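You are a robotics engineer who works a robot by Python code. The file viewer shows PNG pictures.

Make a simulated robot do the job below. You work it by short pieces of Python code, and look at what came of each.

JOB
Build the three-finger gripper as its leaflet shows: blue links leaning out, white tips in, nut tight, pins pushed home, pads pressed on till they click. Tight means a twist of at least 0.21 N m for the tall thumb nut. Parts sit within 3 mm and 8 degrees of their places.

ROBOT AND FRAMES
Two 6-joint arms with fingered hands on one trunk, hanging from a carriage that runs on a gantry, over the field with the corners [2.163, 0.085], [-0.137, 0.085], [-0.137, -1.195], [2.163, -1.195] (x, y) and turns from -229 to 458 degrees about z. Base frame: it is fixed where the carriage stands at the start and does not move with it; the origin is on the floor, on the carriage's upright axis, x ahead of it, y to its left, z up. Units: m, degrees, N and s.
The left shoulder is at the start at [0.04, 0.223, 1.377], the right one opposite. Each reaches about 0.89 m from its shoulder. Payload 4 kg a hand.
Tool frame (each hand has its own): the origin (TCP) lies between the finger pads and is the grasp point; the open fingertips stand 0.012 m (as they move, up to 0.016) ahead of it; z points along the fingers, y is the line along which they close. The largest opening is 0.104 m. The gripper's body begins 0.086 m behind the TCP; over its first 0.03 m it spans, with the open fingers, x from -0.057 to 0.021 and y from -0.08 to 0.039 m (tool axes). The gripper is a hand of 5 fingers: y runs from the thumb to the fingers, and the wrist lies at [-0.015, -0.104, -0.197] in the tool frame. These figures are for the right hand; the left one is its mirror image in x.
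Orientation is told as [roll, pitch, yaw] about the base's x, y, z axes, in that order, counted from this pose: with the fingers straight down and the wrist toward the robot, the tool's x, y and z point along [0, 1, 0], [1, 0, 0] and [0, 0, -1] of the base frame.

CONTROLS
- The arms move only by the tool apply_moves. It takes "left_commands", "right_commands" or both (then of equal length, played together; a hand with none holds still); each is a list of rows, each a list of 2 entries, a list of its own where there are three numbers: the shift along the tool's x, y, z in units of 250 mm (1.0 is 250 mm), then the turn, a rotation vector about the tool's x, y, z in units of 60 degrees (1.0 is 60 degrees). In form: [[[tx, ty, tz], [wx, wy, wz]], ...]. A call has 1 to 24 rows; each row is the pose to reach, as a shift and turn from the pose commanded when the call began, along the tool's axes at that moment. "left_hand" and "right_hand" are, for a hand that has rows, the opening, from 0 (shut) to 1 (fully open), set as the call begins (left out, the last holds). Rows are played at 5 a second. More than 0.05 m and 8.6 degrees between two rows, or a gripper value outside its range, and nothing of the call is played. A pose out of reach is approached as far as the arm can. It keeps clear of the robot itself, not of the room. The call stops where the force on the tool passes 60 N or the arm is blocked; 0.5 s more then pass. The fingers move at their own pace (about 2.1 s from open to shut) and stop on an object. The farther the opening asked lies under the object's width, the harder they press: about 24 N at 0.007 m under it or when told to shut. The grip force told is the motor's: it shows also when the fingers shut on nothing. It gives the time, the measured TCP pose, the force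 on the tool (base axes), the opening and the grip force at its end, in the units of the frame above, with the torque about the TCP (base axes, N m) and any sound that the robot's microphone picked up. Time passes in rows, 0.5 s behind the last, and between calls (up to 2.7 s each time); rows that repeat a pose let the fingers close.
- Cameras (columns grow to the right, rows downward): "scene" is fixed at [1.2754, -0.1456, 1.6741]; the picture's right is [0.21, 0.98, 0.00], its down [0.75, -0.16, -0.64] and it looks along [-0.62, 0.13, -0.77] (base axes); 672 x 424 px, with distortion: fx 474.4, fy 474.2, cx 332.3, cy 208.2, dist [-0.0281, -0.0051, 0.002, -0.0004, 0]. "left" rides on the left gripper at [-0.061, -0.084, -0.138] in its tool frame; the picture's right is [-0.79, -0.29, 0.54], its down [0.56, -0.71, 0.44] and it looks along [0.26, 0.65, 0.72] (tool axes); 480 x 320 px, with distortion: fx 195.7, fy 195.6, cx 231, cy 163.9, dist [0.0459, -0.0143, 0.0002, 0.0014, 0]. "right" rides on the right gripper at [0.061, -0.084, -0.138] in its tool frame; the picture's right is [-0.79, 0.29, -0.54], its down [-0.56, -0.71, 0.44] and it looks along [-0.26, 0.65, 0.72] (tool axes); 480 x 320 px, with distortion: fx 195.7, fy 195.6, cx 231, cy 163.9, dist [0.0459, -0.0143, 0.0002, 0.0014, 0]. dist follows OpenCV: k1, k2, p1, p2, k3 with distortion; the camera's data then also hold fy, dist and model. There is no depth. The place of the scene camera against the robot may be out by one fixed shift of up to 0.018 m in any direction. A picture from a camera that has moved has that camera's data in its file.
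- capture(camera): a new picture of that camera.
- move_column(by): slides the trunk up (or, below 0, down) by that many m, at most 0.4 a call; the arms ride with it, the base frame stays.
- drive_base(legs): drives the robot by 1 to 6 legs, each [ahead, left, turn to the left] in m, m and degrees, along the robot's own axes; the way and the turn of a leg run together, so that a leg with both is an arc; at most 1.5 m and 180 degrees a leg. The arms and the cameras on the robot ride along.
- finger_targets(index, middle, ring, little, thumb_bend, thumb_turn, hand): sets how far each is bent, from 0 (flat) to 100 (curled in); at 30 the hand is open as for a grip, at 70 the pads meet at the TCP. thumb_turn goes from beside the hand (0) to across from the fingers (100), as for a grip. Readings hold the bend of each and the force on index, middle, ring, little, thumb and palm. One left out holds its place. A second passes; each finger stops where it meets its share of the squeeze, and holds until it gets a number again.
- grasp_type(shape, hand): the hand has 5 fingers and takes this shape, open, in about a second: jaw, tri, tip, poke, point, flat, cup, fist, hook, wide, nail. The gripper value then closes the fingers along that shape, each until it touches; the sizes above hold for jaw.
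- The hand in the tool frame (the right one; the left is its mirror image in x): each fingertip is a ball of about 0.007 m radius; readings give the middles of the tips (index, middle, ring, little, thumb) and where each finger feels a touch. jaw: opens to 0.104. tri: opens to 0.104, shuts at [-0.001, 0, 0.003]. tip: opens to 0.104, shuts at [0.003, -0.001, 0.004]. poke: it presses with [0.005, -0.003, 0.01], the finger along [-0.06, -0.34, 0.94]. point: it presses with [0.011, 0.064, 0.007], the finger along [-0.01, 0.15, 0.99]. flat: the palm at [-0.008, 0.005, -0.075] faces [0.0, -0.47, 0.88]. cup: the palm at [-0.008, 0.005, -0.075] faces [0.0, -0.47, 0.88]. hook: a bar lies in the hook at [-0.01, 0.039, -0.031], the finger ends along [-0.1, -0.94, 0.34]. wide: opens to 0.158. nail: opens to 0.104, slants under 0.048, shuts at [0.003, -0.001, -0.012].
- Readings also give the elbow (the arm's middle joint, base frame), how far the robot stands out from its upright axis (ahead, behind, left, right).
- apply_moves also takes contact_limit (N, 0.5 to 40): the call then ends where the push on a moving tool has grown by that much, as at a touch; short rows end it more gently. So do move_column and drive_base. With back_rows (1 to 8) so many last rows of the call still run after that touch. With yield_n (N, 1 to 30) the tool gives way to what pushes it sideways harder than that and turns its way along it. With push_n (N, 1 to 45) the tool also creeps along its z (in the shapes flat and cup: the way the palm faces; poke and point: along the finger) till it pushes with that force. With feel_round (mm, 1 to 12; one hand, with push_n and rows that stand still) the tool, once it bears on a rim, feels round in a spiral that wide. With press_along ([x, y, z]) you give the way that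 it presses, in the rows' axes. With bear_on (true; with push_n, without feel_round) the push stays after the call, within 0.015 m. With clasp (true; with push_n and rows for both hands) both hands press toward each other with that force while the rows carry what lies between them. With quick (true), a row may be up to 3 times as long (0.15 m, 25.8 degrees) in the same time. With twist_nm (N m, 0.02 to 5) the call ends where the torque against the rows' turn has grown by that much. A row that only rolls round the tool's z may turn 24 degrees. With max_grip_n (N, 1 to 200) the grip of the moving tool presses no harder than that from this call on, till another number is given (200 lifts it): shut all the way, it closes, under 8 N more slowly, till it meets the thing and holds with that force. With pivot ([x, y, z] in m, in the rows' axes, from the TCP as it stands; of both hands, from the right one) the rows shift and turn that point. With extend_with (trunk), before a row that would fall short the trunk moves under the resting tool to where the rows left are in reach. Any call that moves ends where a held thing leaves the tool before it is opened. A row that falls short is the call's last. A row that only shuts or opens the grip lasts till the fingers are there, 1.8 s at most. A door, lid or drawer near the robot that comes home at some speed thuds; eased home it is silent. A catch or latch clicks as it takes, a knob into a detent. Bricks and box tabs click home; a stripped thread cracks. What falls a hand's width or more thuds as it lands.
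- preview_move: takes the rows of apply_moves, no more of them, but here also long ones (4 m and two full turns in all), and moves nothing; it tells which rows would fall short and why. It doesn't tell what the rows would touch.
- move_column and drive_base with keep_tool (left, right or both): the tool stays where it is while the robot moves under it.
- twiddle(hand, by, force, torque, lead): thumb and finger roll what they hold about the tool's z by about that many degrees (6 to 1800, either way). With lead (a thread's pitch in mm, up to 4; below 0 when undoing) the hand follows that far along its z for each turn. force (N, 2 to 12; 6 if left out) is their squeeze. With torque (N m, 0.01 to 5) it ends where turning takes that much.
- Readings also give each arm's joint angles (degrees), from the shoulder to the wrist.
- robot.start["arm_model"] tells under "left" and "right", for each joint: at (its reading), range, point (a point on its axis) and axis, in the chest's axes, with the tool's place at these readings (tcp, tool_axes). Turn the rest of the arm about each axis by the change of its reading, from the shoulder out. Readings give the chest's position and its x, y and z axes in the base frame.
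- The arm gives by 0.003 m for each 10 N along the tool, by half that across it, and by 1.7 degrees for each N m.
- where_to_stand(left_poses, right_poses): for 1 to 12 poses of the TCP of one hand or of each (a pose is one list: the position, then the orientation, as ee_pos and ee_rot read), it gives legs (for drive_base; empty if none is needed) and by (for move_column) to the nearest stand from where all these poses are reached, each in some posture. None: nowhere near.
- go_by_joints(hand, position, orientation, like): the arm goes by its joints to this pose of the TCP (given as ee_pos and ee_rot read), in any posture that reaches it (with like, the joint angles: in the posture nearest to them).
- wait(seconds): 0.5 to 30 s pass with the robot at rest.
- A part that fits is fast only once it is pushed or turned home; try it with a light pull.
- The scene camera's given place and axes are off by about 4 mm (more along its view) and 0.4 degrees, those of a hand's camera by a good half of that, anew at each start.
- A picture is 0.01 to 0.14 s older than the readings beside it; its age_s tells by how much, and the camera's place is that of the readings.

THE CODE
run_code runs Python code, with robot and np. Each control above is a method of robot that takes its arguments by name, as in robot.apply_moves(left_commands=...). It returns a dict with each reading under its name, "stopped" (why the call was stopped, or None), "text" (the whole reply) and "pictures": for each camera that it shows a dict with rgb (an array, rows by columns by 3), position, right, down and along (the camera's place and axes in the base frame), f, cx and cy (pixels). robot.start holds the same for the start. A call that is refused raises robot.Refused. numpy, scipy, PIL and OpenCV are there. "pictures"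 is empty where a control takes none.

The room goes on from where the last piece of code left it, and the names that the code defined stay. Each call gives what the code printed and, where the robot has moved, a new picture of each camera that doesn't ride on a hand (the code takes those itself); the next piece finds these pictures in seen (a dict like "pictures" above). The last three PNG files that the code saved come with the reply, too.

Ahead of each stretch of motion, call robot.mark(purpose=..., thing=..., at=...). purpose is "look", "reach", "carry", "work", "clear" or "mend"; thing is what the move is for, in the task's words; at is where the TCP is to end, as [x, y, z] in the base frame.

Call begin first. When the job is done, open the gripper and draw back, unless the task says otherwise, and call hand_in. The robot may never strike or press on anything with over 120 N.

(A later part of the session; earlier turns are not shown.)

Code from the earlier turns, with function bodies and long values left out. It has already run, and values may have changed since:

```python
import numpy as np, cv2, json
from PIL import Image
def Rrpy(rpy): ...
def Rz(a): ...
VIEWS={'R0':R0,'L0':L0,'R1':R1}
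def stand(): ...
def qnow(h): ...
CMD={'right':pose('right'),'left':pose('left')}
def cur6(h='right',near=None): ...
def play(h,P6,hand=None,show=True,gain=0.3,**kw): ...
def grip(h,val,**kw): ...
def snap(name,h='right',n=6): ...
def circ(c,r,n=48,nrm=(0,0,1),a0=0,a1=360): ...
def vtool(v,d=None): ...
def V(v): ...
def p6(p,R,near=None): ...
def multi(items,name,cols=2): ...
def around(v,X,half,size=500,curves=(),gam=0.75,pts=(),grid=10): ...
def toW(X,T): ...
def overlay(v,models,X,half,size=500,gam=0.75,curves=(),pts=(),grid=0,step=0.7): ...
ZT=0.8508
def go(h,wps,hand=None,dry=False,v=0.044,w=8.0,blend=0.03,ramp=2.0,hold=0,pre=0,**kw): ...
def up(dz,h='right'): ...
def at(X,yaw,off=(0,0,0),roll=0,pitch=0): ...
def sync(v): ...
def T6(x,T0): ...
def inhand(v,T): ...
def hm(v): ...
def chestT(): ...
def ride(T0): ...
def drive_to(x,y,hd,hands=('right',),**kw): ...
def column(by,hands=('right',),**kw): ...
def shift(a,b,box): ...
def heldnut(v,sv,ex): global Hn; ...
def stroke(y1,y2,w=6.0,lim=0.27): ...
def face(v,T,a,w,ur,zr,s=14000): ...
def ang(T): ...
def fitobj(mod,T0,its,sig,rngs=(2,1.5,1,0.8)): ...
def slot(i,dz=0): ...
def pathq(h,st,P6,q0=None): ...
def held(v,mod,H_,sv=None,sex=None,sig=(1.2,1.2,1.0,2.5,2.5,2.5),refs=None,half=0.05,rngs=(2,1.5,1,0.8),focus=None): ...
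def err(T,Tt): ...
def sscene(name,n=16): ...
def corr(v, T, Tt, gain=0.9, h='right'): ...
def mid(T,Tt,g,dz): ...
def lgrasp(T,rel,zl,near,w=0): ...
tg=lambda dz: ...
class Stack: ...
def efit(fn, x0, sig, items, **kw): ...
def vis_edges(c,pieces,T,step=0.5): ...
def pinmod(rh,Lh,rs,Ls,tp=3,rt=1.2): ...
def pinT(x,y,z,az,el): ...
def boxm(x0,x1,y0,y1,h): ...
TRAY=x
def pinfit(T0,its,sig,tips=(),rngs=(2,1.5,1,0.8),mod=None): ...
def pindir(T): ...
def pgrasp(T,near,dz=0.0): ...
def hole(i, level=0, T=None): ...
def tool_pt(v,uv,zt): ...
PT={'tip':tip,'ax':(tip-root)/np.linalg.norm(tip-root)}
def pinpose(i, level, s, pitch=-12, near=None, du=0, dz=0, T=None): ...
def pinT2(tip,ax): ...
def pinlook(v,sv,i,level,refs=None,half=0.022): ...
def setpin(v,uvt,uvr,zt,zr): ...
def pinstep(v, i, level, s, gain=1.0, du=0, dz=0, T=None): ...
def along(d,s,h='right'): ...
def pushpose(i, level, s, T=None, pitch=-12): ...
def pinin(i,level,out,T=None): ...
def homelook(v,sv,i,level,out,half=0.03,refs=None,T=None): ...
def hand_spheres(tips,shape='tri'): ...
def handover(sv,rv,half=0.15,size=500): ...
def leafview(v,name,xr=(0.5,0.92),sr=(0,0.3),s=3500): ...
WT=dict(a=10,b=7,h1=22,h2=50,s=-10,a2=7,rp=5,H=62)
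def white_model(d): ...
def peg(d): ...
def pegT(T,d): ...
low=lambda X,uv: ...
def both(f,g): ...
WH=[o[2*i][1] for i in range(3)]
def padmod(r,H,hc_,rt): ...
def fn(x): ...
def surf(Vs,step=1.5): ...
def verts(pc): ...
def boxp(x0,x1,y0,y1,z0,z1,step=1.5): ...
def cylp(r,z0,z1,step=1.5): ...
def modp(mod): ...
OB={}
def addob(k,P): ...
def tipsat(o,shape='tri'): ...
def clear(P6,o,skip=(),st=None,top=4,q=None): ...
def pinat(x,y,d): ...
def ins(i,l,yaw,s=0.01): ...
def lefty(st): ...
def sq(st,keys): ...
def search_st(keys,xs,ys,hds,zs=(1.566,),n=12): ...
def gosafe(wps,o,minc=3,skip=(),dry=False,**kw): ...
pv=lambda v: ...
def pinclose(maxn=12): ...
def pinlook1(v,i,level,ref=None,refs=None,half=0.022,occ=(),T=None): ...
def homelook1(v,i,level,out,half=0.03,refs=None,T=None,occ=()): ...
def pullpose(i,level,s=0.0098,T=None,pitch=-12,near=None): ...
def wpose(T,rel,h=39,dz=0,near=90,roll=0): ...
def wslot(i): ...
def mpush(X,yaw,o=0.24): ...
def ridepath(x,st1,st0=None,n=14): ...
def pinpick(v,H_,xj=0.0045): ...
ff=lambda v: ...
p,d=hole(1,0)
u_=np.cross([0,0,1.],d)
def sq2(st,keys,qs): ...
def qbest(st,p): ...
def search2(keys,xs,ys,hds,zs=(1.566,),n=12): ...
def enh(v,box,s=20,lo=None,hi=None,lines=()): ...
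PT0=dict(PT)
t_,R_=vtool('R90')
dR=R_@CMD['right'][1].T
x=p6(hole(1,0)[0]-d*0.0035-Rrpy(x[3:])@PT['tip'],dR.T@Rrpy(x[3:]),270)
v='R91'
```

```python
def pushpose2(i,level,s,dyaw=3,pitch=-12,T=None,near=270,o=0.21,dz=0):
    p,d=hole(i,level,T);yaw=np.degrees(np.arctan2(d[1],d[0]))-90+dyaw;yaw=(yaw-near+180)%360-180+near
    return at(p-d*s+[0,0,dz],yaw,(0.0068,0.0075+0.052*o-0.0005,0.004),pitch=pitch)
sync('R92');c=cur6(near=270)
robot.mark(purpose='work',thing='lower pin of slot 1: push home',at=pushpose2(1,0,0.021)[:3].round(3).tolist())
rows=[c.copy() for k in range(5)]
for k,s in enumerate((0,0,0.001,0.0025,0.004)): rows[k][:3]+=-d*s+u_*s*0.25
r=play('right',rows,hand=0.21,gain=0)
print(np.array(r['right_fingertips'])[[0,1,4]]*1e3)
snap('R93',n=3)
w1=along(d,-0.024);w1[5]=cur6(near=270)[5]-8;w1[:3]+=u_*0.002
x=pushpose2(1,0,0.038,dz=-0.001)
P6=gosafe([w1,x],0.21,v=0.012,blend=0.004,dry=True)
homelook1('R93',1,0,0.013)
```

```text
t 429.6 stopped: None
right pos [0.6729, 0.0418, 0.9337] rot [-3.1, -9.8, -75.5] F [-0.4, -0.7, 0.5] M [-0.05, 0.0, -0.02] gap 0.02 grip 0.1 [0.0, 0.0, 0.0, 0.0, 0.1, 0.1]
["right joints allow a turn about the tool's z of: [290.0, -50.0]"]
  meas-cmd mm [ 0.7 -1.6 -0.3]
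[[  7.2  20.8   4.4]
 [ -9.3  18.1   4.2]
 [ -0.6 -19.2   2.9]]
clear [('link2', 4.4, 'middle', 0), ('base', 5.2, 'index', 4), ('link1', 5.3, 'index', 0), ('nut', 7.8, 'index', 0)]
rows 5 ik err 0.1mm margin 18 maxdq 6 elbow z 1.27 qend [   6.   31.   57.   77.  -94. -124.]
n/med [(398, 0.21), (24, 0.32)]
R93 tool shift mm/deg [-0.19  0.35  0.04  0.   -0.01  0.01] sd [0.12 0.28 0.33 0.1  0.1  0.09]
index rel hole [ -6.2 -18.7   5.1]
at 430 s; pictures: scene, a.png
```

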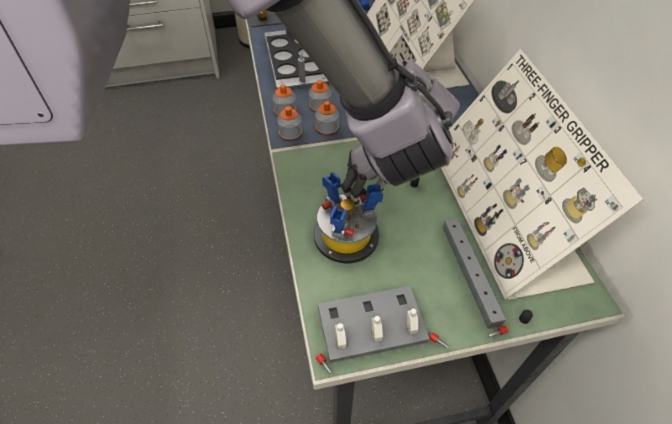

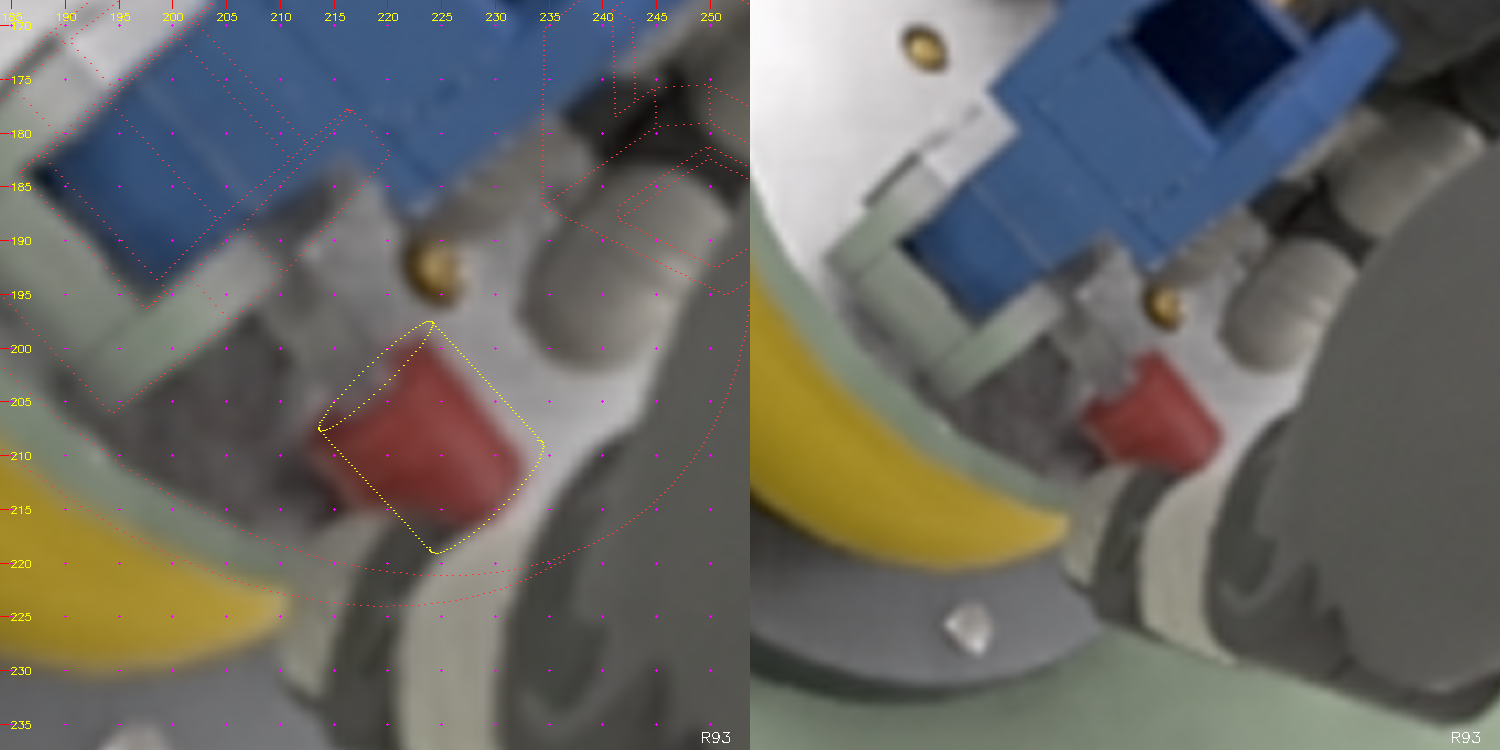

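```python
sync('R93');w1=along(d,-0.026);w1[5]=cur6(near=270)[5]-8;w1[:3]+=u_*0.002
r=gosafe([w1,x],0.21,v=0.012,blend=0.004)
snap('R94',n=3);homelook1('R94',1,0,0.013);import shutil;shutil.copy('a.png','b.png')
def pushhome(v,i,level,T=None,lim=7,extra=0.006):
    sync(v);t,R=vtool(v);p,d=hole(i,level,T);e=p-(t+R@VIEWS[v]['tips'][0]);al=e@d;lat=e-d*al;print('lateral fix',(lat*1e3).round(1))
    assert np.linalg.norm(lat)<0.005
    w1=along(d,0.004);w1[:3]+=lat*0.8-[0,0,0.001];w2=along(d,al-0.021+extra);w2[:3]+=lat*0.8
    return go('right',[w1,w2],v=0.003,ramp=0,blend=0.001,contact_limit=lim)
r=pushhome('R94',1,0)
snap('R95');homelook1('R95',1,0,0.0)
```

```text
clear [('link1', 3.7, 'index', 0), ('link2', 3.7, 'middle', 0), ('base', 5.2, 'index', 5), ('nut', 5.8, 'index', 0)]
rows 6 ik err 0.0mm margin 18 maxdq 5 elbow z 1.27 qend [   6.   31.   57.   77.  -94. -124.]
t 431.2 stopped: None
right pos [0.6474, 0.0642, 0.9257] rot [-0.2, -11.5, -90.0] F [0.7, 0.6, 0.0] M [0.0, 0.0, 0.0] gap 0.0205 grip 0.1 [0.0, 0.0, 0.0, 0.0, 0.0, 0.0]
["right joints allow a turn about the tool's z of: [280.0, -50.0]"]
  meas-cmd mm [-0.1  2.1 -0.8]
n/med [(542, 0.21), (32, 0.25)]
R94 tool shift mm/deg [-0.81  0.12  0.04 -0.    0.01 -0.01] sd [0.12 0.28 0.29 0.09 0.09 0.09]
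index rel hole [-39.2   1.4  -1.8]
lateral fix [-0.1 -1.4  1.8]
rows 9 ik err 0.0mm margin 21 maxdq 1 elbow z 1.28 qend [   1.   33.   62.   80.  -92. -123.]
t 433.9 stopped: stopped in row 9 (right hand): the force on the tool changed by as much as was asked; the commanded pose now lies on the row's line, as far along as the tool got
right pos [0.6668, 0.0589, 0.9287] rot [-0.3, -11.4, -90.0] F [-3.8, 0.6, -0.1] M [-0.03, -0.01, -0.05] gap 0.0196 grip 0.1 [3.6, 0.0, 0.0, 0.0, 0.0, 0.1]
["right joints allow a turn about the tool's z of: [280.0, -60.0]", "stopped in row 9 (right hand): the force on the tool changed by as much as was asked; the commanded pose now lies on the row's line, as far along as the tool got"]
n/med [(464, 0.23), (28, 0.21)]
R95 tool shift mm/deg [-0.85  0.69 -0.31  0.01  0.    0.  ] sd [0.13 0.29 0.32 0.09 0.1  0.09]
index rel hole [-19.7  -1.    0.2]
at 434 s; pictures: scene, b.png, a.png
```

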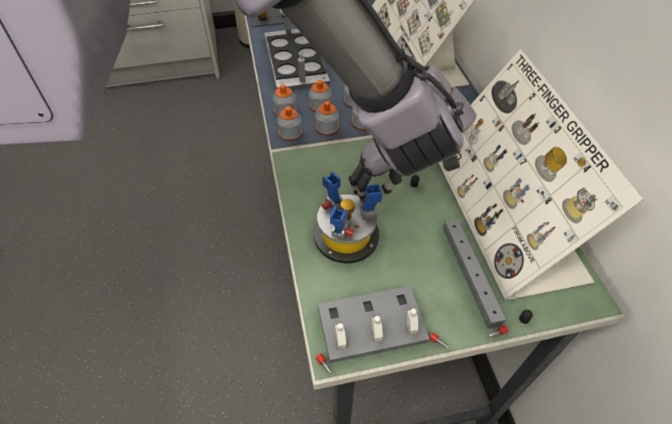

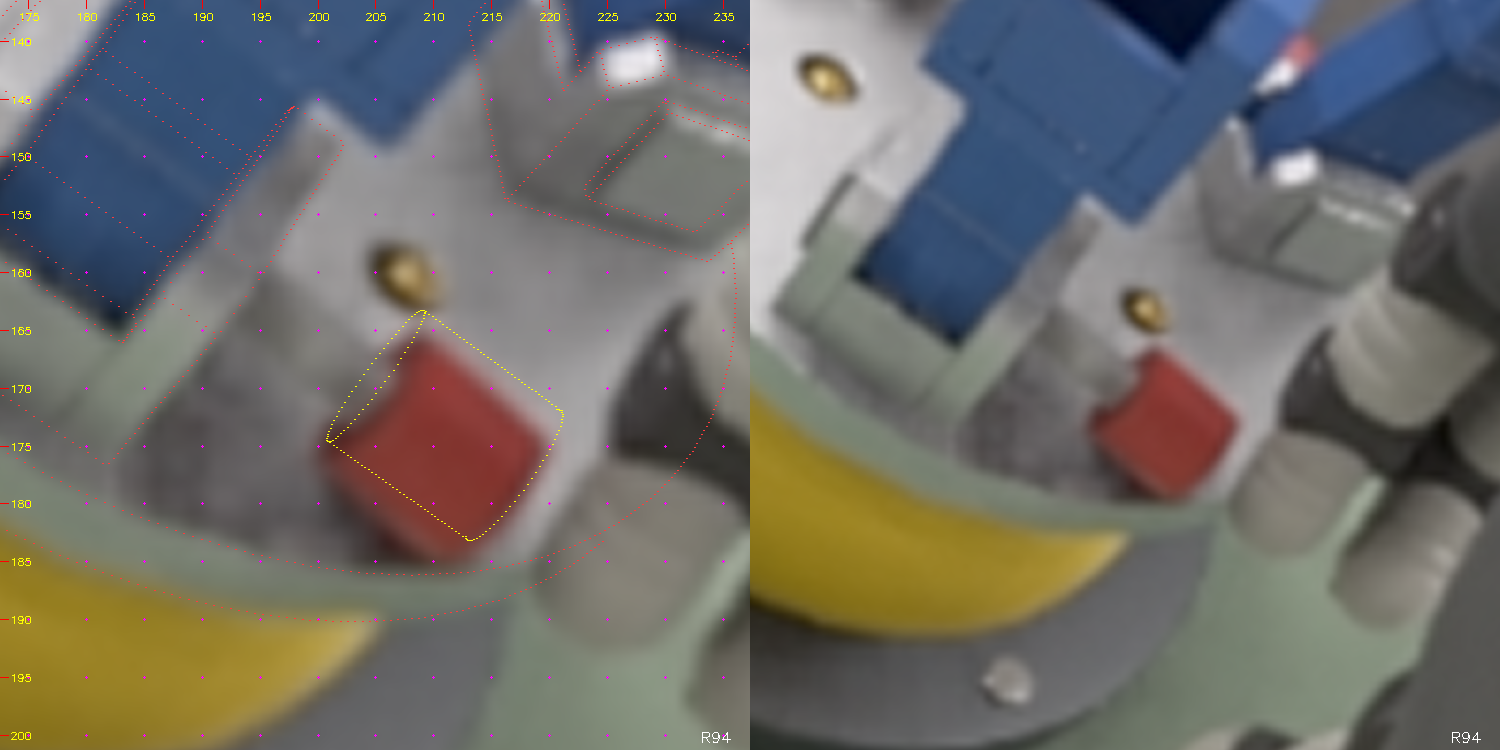

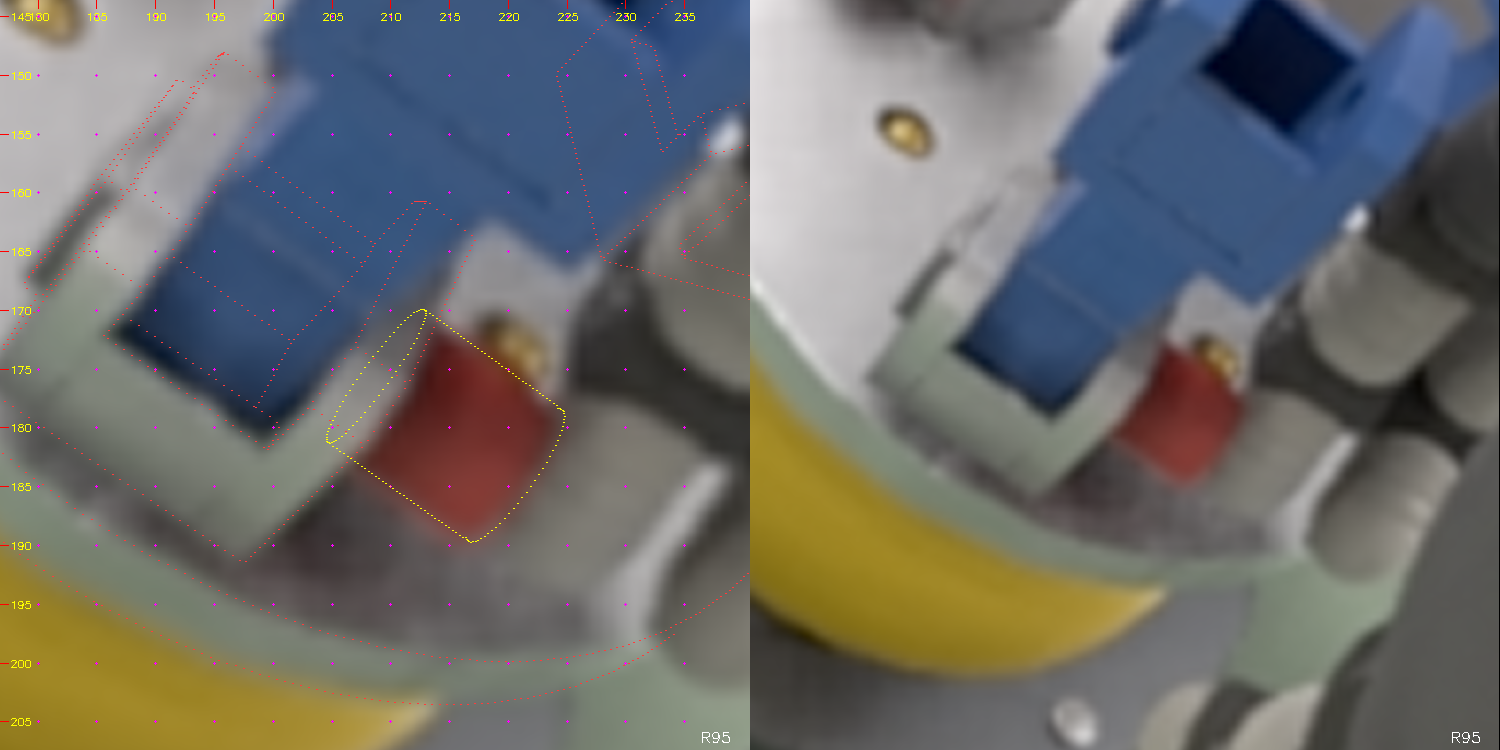

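```python
r=go('right',[along(d,0.007)],v=0.0025,ramp=0,contact_limit=9)
addob('pinL1',toW(cylp(6.5,-14,0),pinin(1,0,0)))
def wpose(T,rel,h=36,dz=0,near=90,roll=0):
    u=WT['s']*(h-WT['h1'])/(WT['h2']-WT['h1']);y=ang(T)+rel;y=(y-near+180)%360-180+near
    return at(toW(np.array([[u,0,h]]),T)[0]+[0,0,dz],y,(-0.0018,-0.0005,0.0036),roll=roll)
for k in range(3):
    g=wpose(WH[k],270,near=270);print(k,qbest(stand(),g),clear(g,0.3,skip=(f'white{k}',),st=stand()))
    g=wpose(WH[k],90,near=90);print(k,qbest(stand(),g),clear(g,0.3,skip=(f'white{k}',)))
for i,rel in((2,270),(0,90),(1,90)):
    g=wpose(wslot(i),rel,near=120);print('ins',i,g.round(3),qbest(stand(),g),qbest(stand(),g+[0,0,0.04,0,0,0]),clear(g,0.3))
c=cur6(near=270);g=wpose(WH[0],270,near=270)
w1=along(d,-0.018);w1[5]=c[5];w2=np.r_[0.645,0.072,0.975,0,-8,268];w3=np.r_[0.675,0.075,1.03,0,0,262];w4=np.r_[0.80,0.02,1.025,0,0,262]
P6=gosafe([w1,w2,w3,w4,g+[0,0,0.07,0,0,0],g+[0,0,0.035,0,0,0]],0.3,dry=True,blend=0.02);print(pathq('right',stand(),P6,qnow('right')))
```

```text
rows 3 ik err 0.0mm margin 23 maxdq 1 elbow z 1.28 qend [  -1.   33.   64.   80.  -92. -122.]
t 435.0 stopped: None
right pos [0.6678, 0.0602, 0.9275] rot [-0.7, -11.4, -90.2] F [-11.2, 0.6, -0.8] M [-0.02, -0.04, -0.23] gap 0.0205 grip 0.0 [11.1, 0.0, 0.1, 0.1, 0.1, 0.0]
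["right joints allow a turn about the tool's z of: [280.0, -60.0]"]
  meas-cmd mm [-6.   1.6 -1.2]
0 16 [('tray', np.float64(16.2), 'middle', 0), ('white1', np.float64(16.3), 'thumb', 0), ('table', np.float64(35.8), 'middle', 0), ('white2', np.float64(79.4), 'thumb', 0)]
0 12 [('white1', np.float64(12.3), 'middle', 0), ('tray', np.float64(16.2), 'index', 0), ('table', np.float64(35.8), 'middle', 0), ('white2', np.float64(70.9), 'middle', 0)]
1 18 [('white0', np.float64(8.9), 'middle', 0), ('tray', np.float64(16.2), 'middle', 0), ('white2', np.float64(16.4), 'thumb', 0), ('table', np.float64(35.8), 'middle', 0)]
1 13 [('white2', np.float64(12.4), 'middle', 0), ('white0', np.float64(16.0), 'thumb', 0), ('tray', np.float64(16.2), 'index', 0), ('table', np.float64(35.8), 'middle', 0)]
2 23 [('white1', np.float64(9.1), 'middle', 0), ('tray', np.float64(16.2), 'middle', 0), ('table', np.float64(35.8), 'middle', 0), ('white0', np.float64(70.2), 'middle', 0)]
2 14 [('white1', np.float64(16.1), 'thumb', 0), ('tray', np.float64(16.2), 'index', 0), ('table', np.float64(35.8), 'middle', 0), ('white0', np.float64(78.9), 'thumb', 0)]
ins 2 [ 6.60000e-01 -2.20000e-02  1.00900e+00  0.00000e+00  0.00000e+00
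  1.17407e+02] 17 15 [('link2', np.float64(12.3), 'thumb', 0), ('link1', np.float64(45.0), 'middle', 0), ('nut', np.float64(52.2), 'middle', 0), ('link0', np.float64(54.1), 'thumb', 0)]
ins 0 [ 7.4100e-01 -2.4000e-02  1.0090e+00  0.0000e+00  0.0000e+00  5.7407e+01] 14 12 [('link0', np.float64(12.2), 'middle', 0), ('link1', np.float64(44.1), 'index', 0), ('link2', np.float64(50.7), 'thumb', 0), ('nut', np.float64(51.4), 'index', 0)]
ins 1 [7.04000e-01 4.40000e-02 1.00900e+00 0.00000e+00 0.00000e+00 1.77407e+02] 13 11 [('link1', np.float64(12.2), 'middle', 0), ('link2', np.float64(44.1), 'index', 0), ('link0', np.float64(50.7), 'thumb', 0), ('nut', np.float64(51.6), 'index', 0)]
clear [('pinL1', 5.1, 'index', 0), ('base', 10.1, 'index', 0), ('link1', 12.8, 'index', 0), ('white0', 13.9, 'middle', 12)]
rows 13 ik err 0.1mm margin 5 maxdq 16 elbow z 1.28 qend [ -55.   32.  108.   69.  -57. -113.]
(5, 16)
at 435 s; pictures: scene
```

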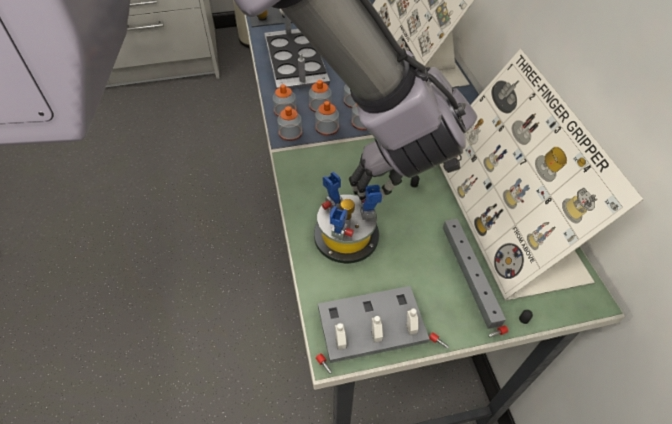

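```python
g=wpose(WH[1],270,near=270)
w2=np.r_[0.648,0.085,0.965,0,-8,266];w3=np.r_[0.70,0.115,0.985,0,0,258];w4=np.r_[0.82,0.06,0.985,0,0,262]
wps=[w1,w2,w3,w4,g+[0,0,0.065,0,0,0],g+[0,0,0.036,0,0,0]]
P6=gosafe(wps,0.28,dry=True,blend=0.02);pq=pathq('right',stand(),P6,qnow('right'));print(pq);assert pq[0]>6
robot.mark(purpose='reach',thing='white tip',at=g[:3].round(3).tolist())
r=gosafe(wps,0.28,blend=0.02,hand=0.28)
snap('R96');sscene('S96',n=6)
WM=white_model(WT);PG=peg(WT)
TRM=(boxm(*TRAY),(np.array([0,0,ZT]),np.eye(3)))
multi([overlay('R96',[(WM,WH[1]),(PG,pegT(WH[1],WT)),(WM,WH[0]),TRM],WH[1][0]+[0,0,0.035],0.06,750),overlay('S96',[(WM,WH[1]),(PG,pegT(WH[1],WT)),(WM,WH[0]),TRM],WH[1][0]+[0,0,0.035],0.06,750)],'a.png',2)
Image.fromarray(cv2.resize(VIEWS['R96']['rgb'].astype(np.uint8),None,fx=2.5,fy=2.5,interpolation=cv2.INTER_CUBIC)).save('b.png')
```

```text
clear [('link1', 2.5, 'middle', 3), ('pinL1', 5.9, 'index', 0), ('base', 10.1, 'index', 0), ('white1', 13.5, 'middle', 10)]
rows 11 ik err 0.0mm margin 7 maxdq 12 elbow z 1.28 qend [ -55.   43.  102.   83.  -54. -120.]
(7, 12)
clear [('link1', 2.5, 'middle', 3), ('pinL1', 5.9, 'index', 0), ('base', 10.1, 'index', 0), ('white1', 13.5, 'middle', 10)]
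Traceback (most recent call last):
  File "code156", line 6, in <module>
    r=gosafe(wps,0.28,blend=0.02,hand=0.28)
  File "code102", line 7, in gosafe
    assert cl[0][1]>=minc,'clearance'
           ^^^^^^^^^^^^^^
AssertionError: clearance
at 435 s; pictures: none, as the robot has not moved
```

```python
w2=np.r_[0.646,0.088,0.975,0,-8,266];w3=np.r_[0.695,0.12,1.012,0,0,258];w4=np.r_[0.83,0.05,0.98,0,0,260]
wps=[w1,w2,w3,w4,g+[-0.02,0,0.045,0,0,-2],g+[0,0,0.036,0,0,0]]
P6=gosafe(wps,0.28,dry=True,blend=0.02);pq=pathq('right',stand(),P6,qnow('right'));print(pq);assert pq[0]>6
r=gosafe(wps,0.28,minc=5,blend=0.02,hand=0.28)
snap('R96');sscene('S96',n=6)
WM=white_model(WT);PG=peg(WT)
TRM=(boxm(*TRAY),(np.array([0,0,ZT]),np.eye(3)))
multi([overlay('R96',[(WM,WH[1]),(PG,pegT(WH[1],WT)),(WM,WH[0]),TRM],WH[1][0]+[0,0,0.035],0.06,750),overlay('S96',[(WM,WH[1]),(PG,pegT(WH[1],WT)),(WM,WH[0]),TRM],WH[1][0]+[0,0,0.035],0.06,750)],'a.png',2)
Image.fromarray(cv2.resize(VIEWS['R96']['rgb'].astype(np.uint8),None,fx=2.5,fy=2.5,interpolation=cv2.INTER_CUBIC)).save('b.png')
```

```text
clear [('pinL1', 5.0, 'index', 0), ('base', 9.5, 'index', 0), ('link1', 12.5, 'index', 0), ('white1', 13.5, 'middle', 11)]
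rows 12 ik err 0.1mm margin 11 maxdq 12 elbow z 1.28 qend [ -55.   43.  102.   83.  -54. -120.]
(11, 12)
clear [('pinL1', 5.0, 'index', 0), ('base', 9.5, 'index', 0), ('link1', 12.5, 'index', 0), ('white1', 13.5, 'middle', 11)]
rows 12 ik err 0.1mm margin 11 maxdq 12 elbow z 1.28 qend [ -55.   43.  102.   83.  -54. -120.]
t 437.9 stopped: None
right pos [0.9379, -0.0013, 0.9267] rot [-0.2, 0.3, -90.5] F [0.8, -0.5, 0.0] M [-0.02, 0.01, -0.02] gap 0.0275 grip 0.0 [0.1, 0.1, 0.0, 0.0, 0.1, 0.0]
["right joints allow a turn about the tool's z of: [70.0, -70.0]"]
  meas-cmd mm [ 1.9 -1.2 -1.7]
at 438 s; pictures: scene, a.png, b.png
```

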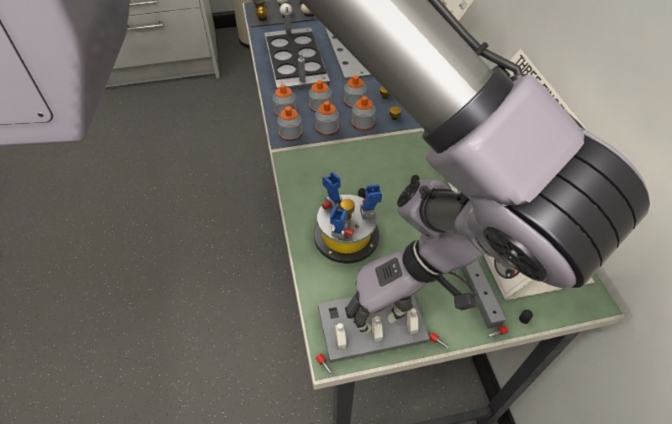

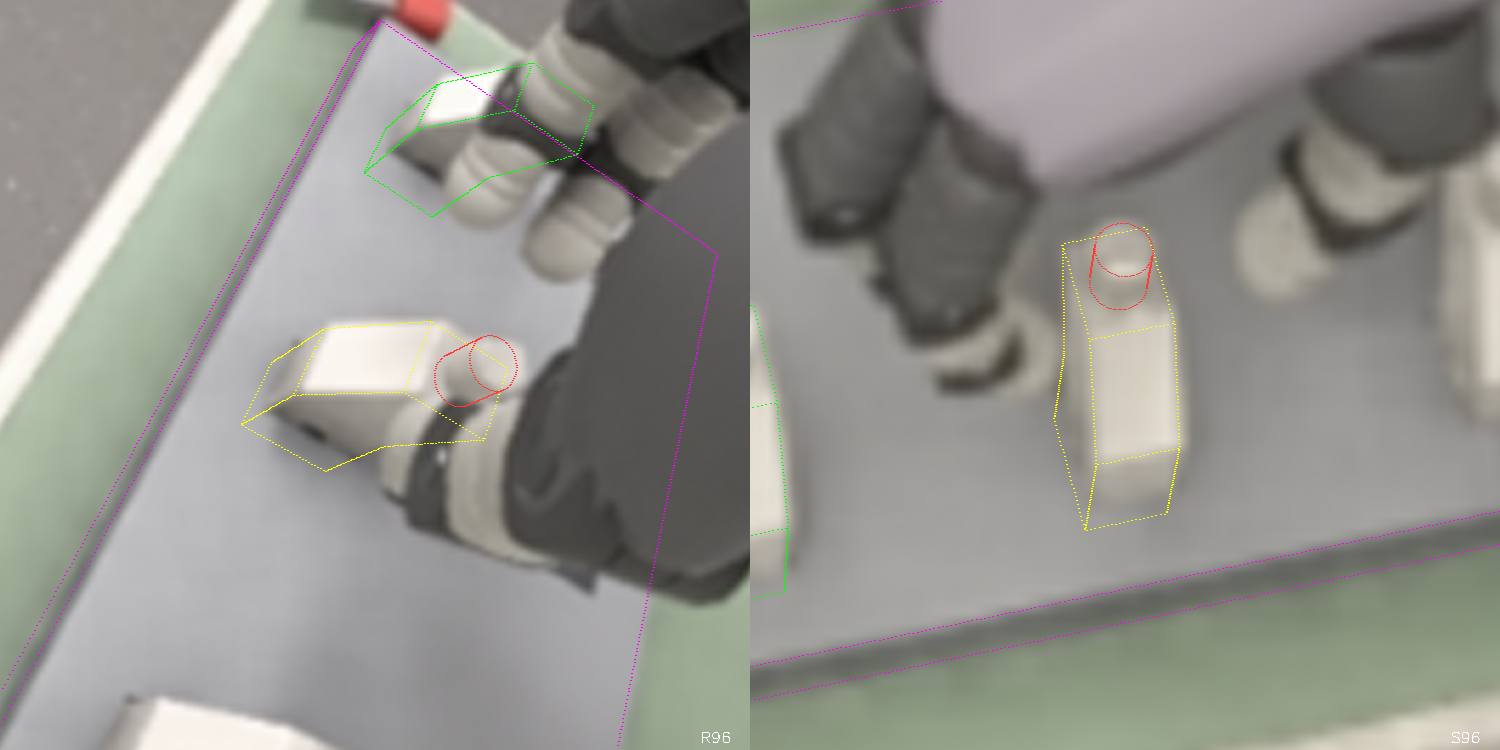

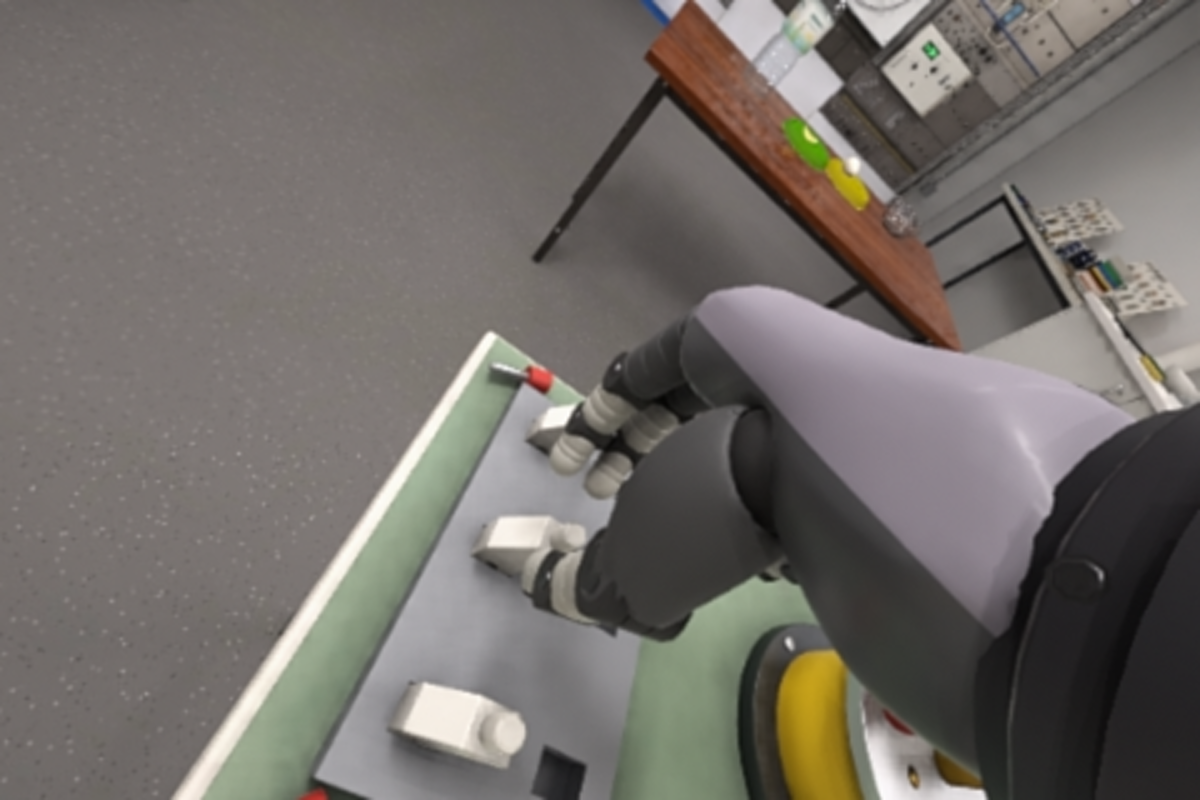

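```python
ztray=ZT+TRAY[4]/1e3+0.0015
exw=lambda v:(lambda X,uv:hm(v)(X,uv)|(X[:,2]<ztray))
def wmods(T,d=None):
    d=d or WT;return [(white_model(d),T),(peg(d),pegT(T,d))]
def wfit(T0,its,sig,rngs=(3,2,1.5,1,0.8)):
    x,sd=efit(lambda x:wmods(T6(x,T0)),np.zeros(6),sig,[(k,V(v),w,ex) for v,w,ex in its for k in(0,1)],rngs=rngs);print('fit',x.round(2),sd.round(2));return T6(x,T0)
Ws=[wfit(WH[k],[('R96',1,exw('R96'))],(3,3,0.5,0.5,0.5,1)) for k in(1,2)]
multi([overlay('R96',wmods(T),T[0]+[0,0,0.035],0.035,750) for T in Ws],'a.png',2)
```

```text
n/med [(76, 0.17), (19, 0.4)]
fit [-0.86 -1.09  0.1  -0.06 -0.25  0.09] [0.32 0.44 0.48 0.45 0.41 0.76]
n/med [(122, 0.12), (37, 0.29)]
fit [-0.98 -0.66  0.19  0.14 -0.39 -0.21] [0.29 0.22 0.46 0.29 0.36 0.4 ]
at 438 s; pictures: a.png
```

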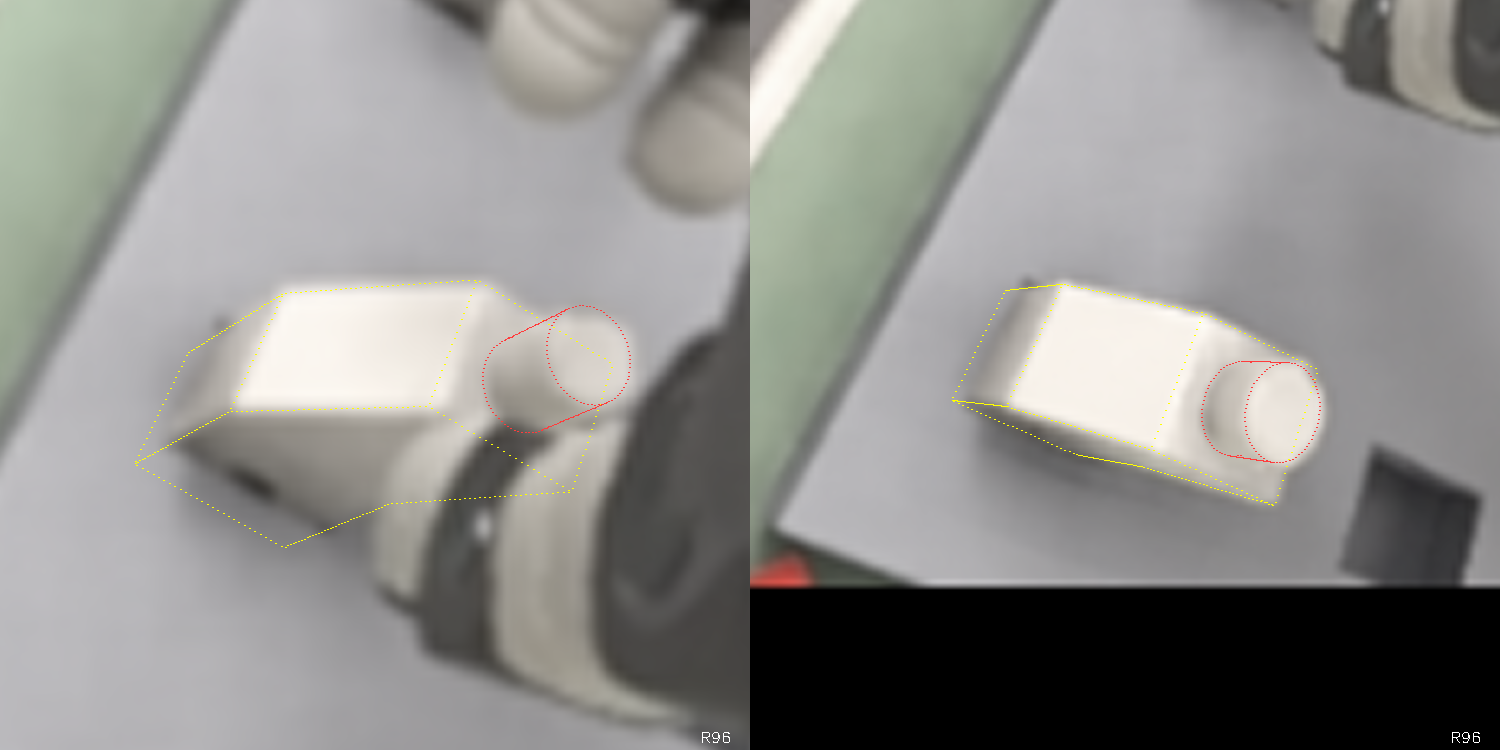

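```python
sync('R96');Tw=(Ws[0][0],np.eye(3));g=wpose(Tw,270,near=270)
r=gosafe([g+[0,0,0.025,0,0,0],g],0.28,skip=('white1',),v=0.012,blend=0.005,ramp=1.5)
r=grip('right',0,max_grip_n=12)
if r['right_finger_force']<8: r=play('right',[cur6()]*3,gain=0)
print(np.array(r['right_fingertips'])[[0,1,4]]*1e3)
snap('R97');sscene('S97',n=6)
Tw=wfit(Tw,[('R97',1,exw('R97'))],(1.5,1.5,0.5,1,1,1.5));HW=inhand('R97',Tw);print(HW[0]*1e3,HW[1].round(3))
multi([overlay('R97',wmods(Tw),Tw[0]+[0,0,0.035],0.04,750),overlay('S97',wmods(WH[1]),Tw[0]+[0,0,0.035],0.05,750)],'a.png',2)
```

```text
clear [('white0', 8.8, 'middle', 4), ('tray', 16.3, 'middle', 4), ('white2', 18.1, 'thumb', 4), ('table', 35.9, 'middle', 4)]
rows 5 ik err 0.1mm margin 13 maxdq 2 elbow z 1.36 qend [ -47.   37.   93.   79.  -59. -124.]
t 439.2 stopped: None
right pos [0.9347, -0.0011, 0.8921] rot [-0.2, 0.3, -90.4] F [0.3, 0.4, 0.4] M [0.02, 0.0, -0.03] gap 0.0275 grip 0.0 [0.0, 0.0, 0.1, 0.0, 0.1, 0.0]
["right joints allow a turn about the tool's z of: [80.0, -70.0]"]
  meas-cmd mm [-0.5  0.1 -0.4]
t 440.5 stopped: None
right pos [0.9345, -0.0009, 0.8923] rot [-0.3, 0.4, -90.4] F [-0.3, -0.1, -0.3] M [0.0, -0.01, 0.01] gap 0.0075 grip 11.9 [3.9, 5.1, 0.0, 0.0, 9.3, 0.1]
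["right joints allow a turn about the tool's z of: [80.0, -70.0]"]
  meas-cmd mm [-0.5  0.3 -0.1]
[[  6.7  12.1   3.5]
 [ -9.8  11.1   4.7]
 [ -0.1 -12.8   2.9]]
n/med [(51, 0.14)]
fit [ 0.13 -0.98  0.04 -0.   -0.14 -1.11] [0.47 0.6  0.49 0.81 0.86 1.12]
[ 2.52891479  0.84697885 38.60180639] [[ 1.     0.013 -0.007]
 [ 0.013 -1.    -0.006]
 [-0.007  0.006 -1.   ]]
at 441 s; pictures: scene, a.png
```

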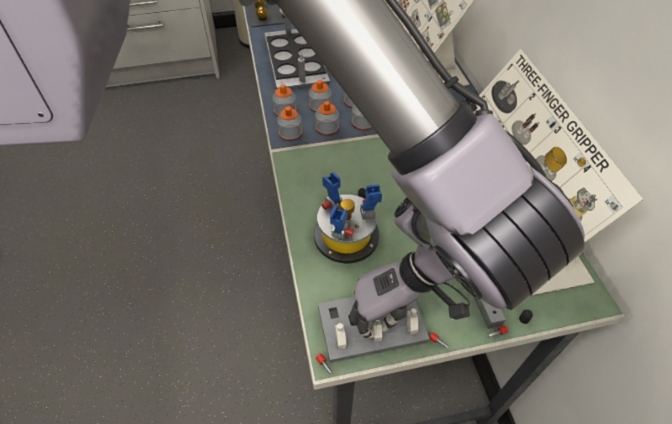

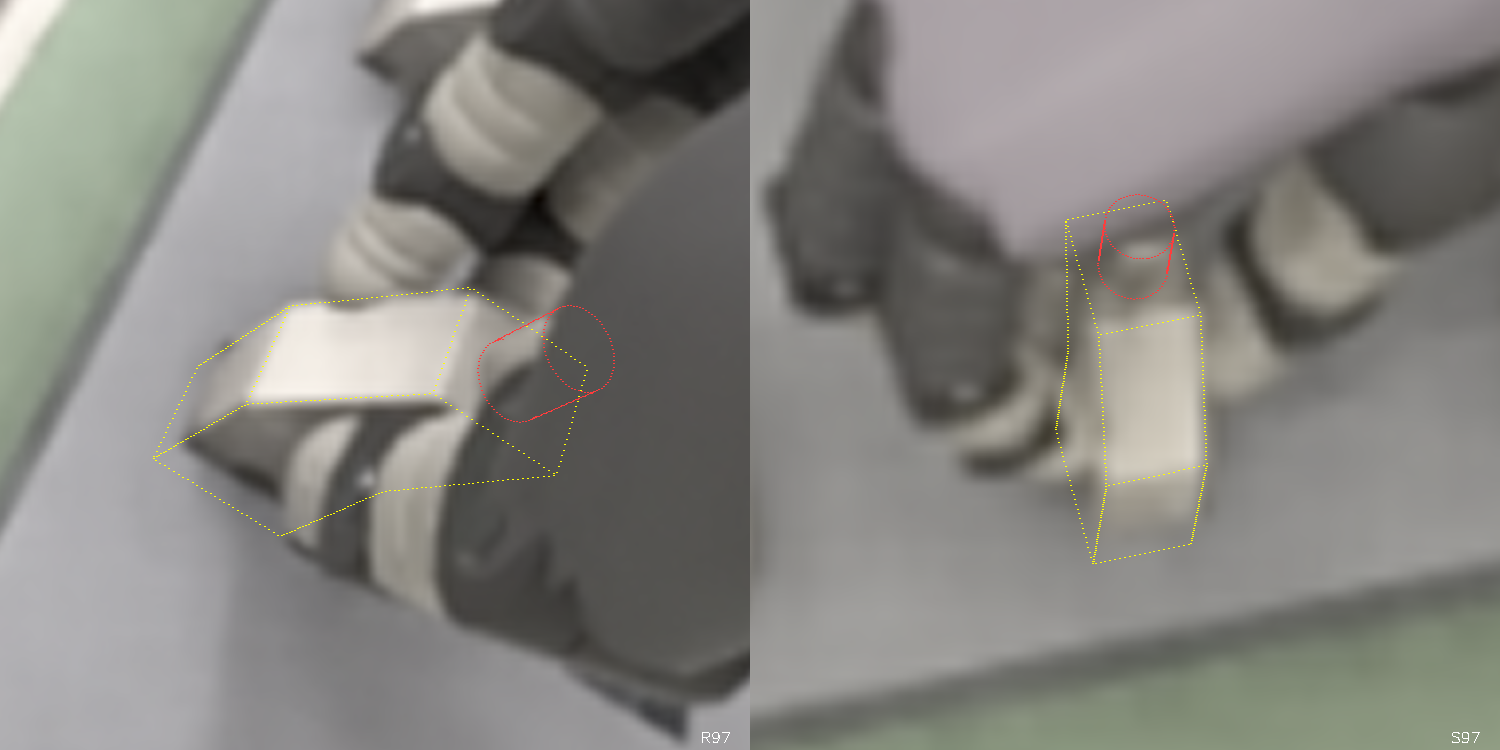

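```python
OB.pop('white1');sync('R97')
robot.mark(purpose='carry',thing='white tip',at=wpose(wslot(2),270,near=120)[:3].round(3).tolist())
r=play('right',[up(z) for z in(0.003,0.008,0.014,0.021,0.026)])
snap('R98',n=10);sscene('S98',n=12)
t_,R_=vtool('R98');Tw=(t_+R_@HW[0],R_@HW[1])
Tw=wfit(Tw,[('R98',1,lambda X,uv:hm('R98')(X,uv)|(X[:,2]<Tw[0][2]+0.004))],(1,1,0.5,1.5,1.5,3),rngs=(2,1.5,1,0.8));HW=inhand('R98',Tw);print(HW[0]*1e3,HW[1].round(3))
hcirc=lambda T,h=10:[circ(toW(np.array([[0,s*7,h]]),T)[0],0.0028,nrm=T[1][:,1]) for s in(-1,1)]
multi([overlay('R98',wmods(Tw),Tw[0]+[0,0,0.02],0.03,750,curves=hcirc(Tw)[1:]),overlay('S98',wmods(Tw),Tw[0]+[0,0,0.03],0.045,750,curves=hcirc(Tw)[:1]),around('R98',Tw[0]+[0,0,0.02],0.03,750,grid=0),around('S98',Tw[0]+[0,0,0.03],0.045,750,grid=0)],'a.png',2)
```

```text
t 441.9 stopped: None
right pos [0.936, -0.0018, 0.9191] rot [-0.2, 0.4, -90.4] F [0.2, -0.3, -0.1] M [-0.01, -0.05, -0.01] gap 0.0068 grip 12.4 [5.7, 6.5, 0.0, 0.1, 12.2, 0.1]
["right joints allow a turn about the tool's z of: [70.0, -70.0]"]
  meas-cmd mm [ 1.1 -0.7  1.5]
n/med [(64, 0.07)]
fit [-0.14 -0.18  0.03 -0.23 -0.28 -1.66] [0.45 0.61 0.49 0.9  0.89 1.22]
[ 2.3946784   1.02436072 38.57143155] [[ 0.999  0.042 -0.012]
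 [ 0.042 -0.999 -0.01 ]
 [-0.012  0.01  -1.   ]]
at 442 s; pictures: scene, a.png
```

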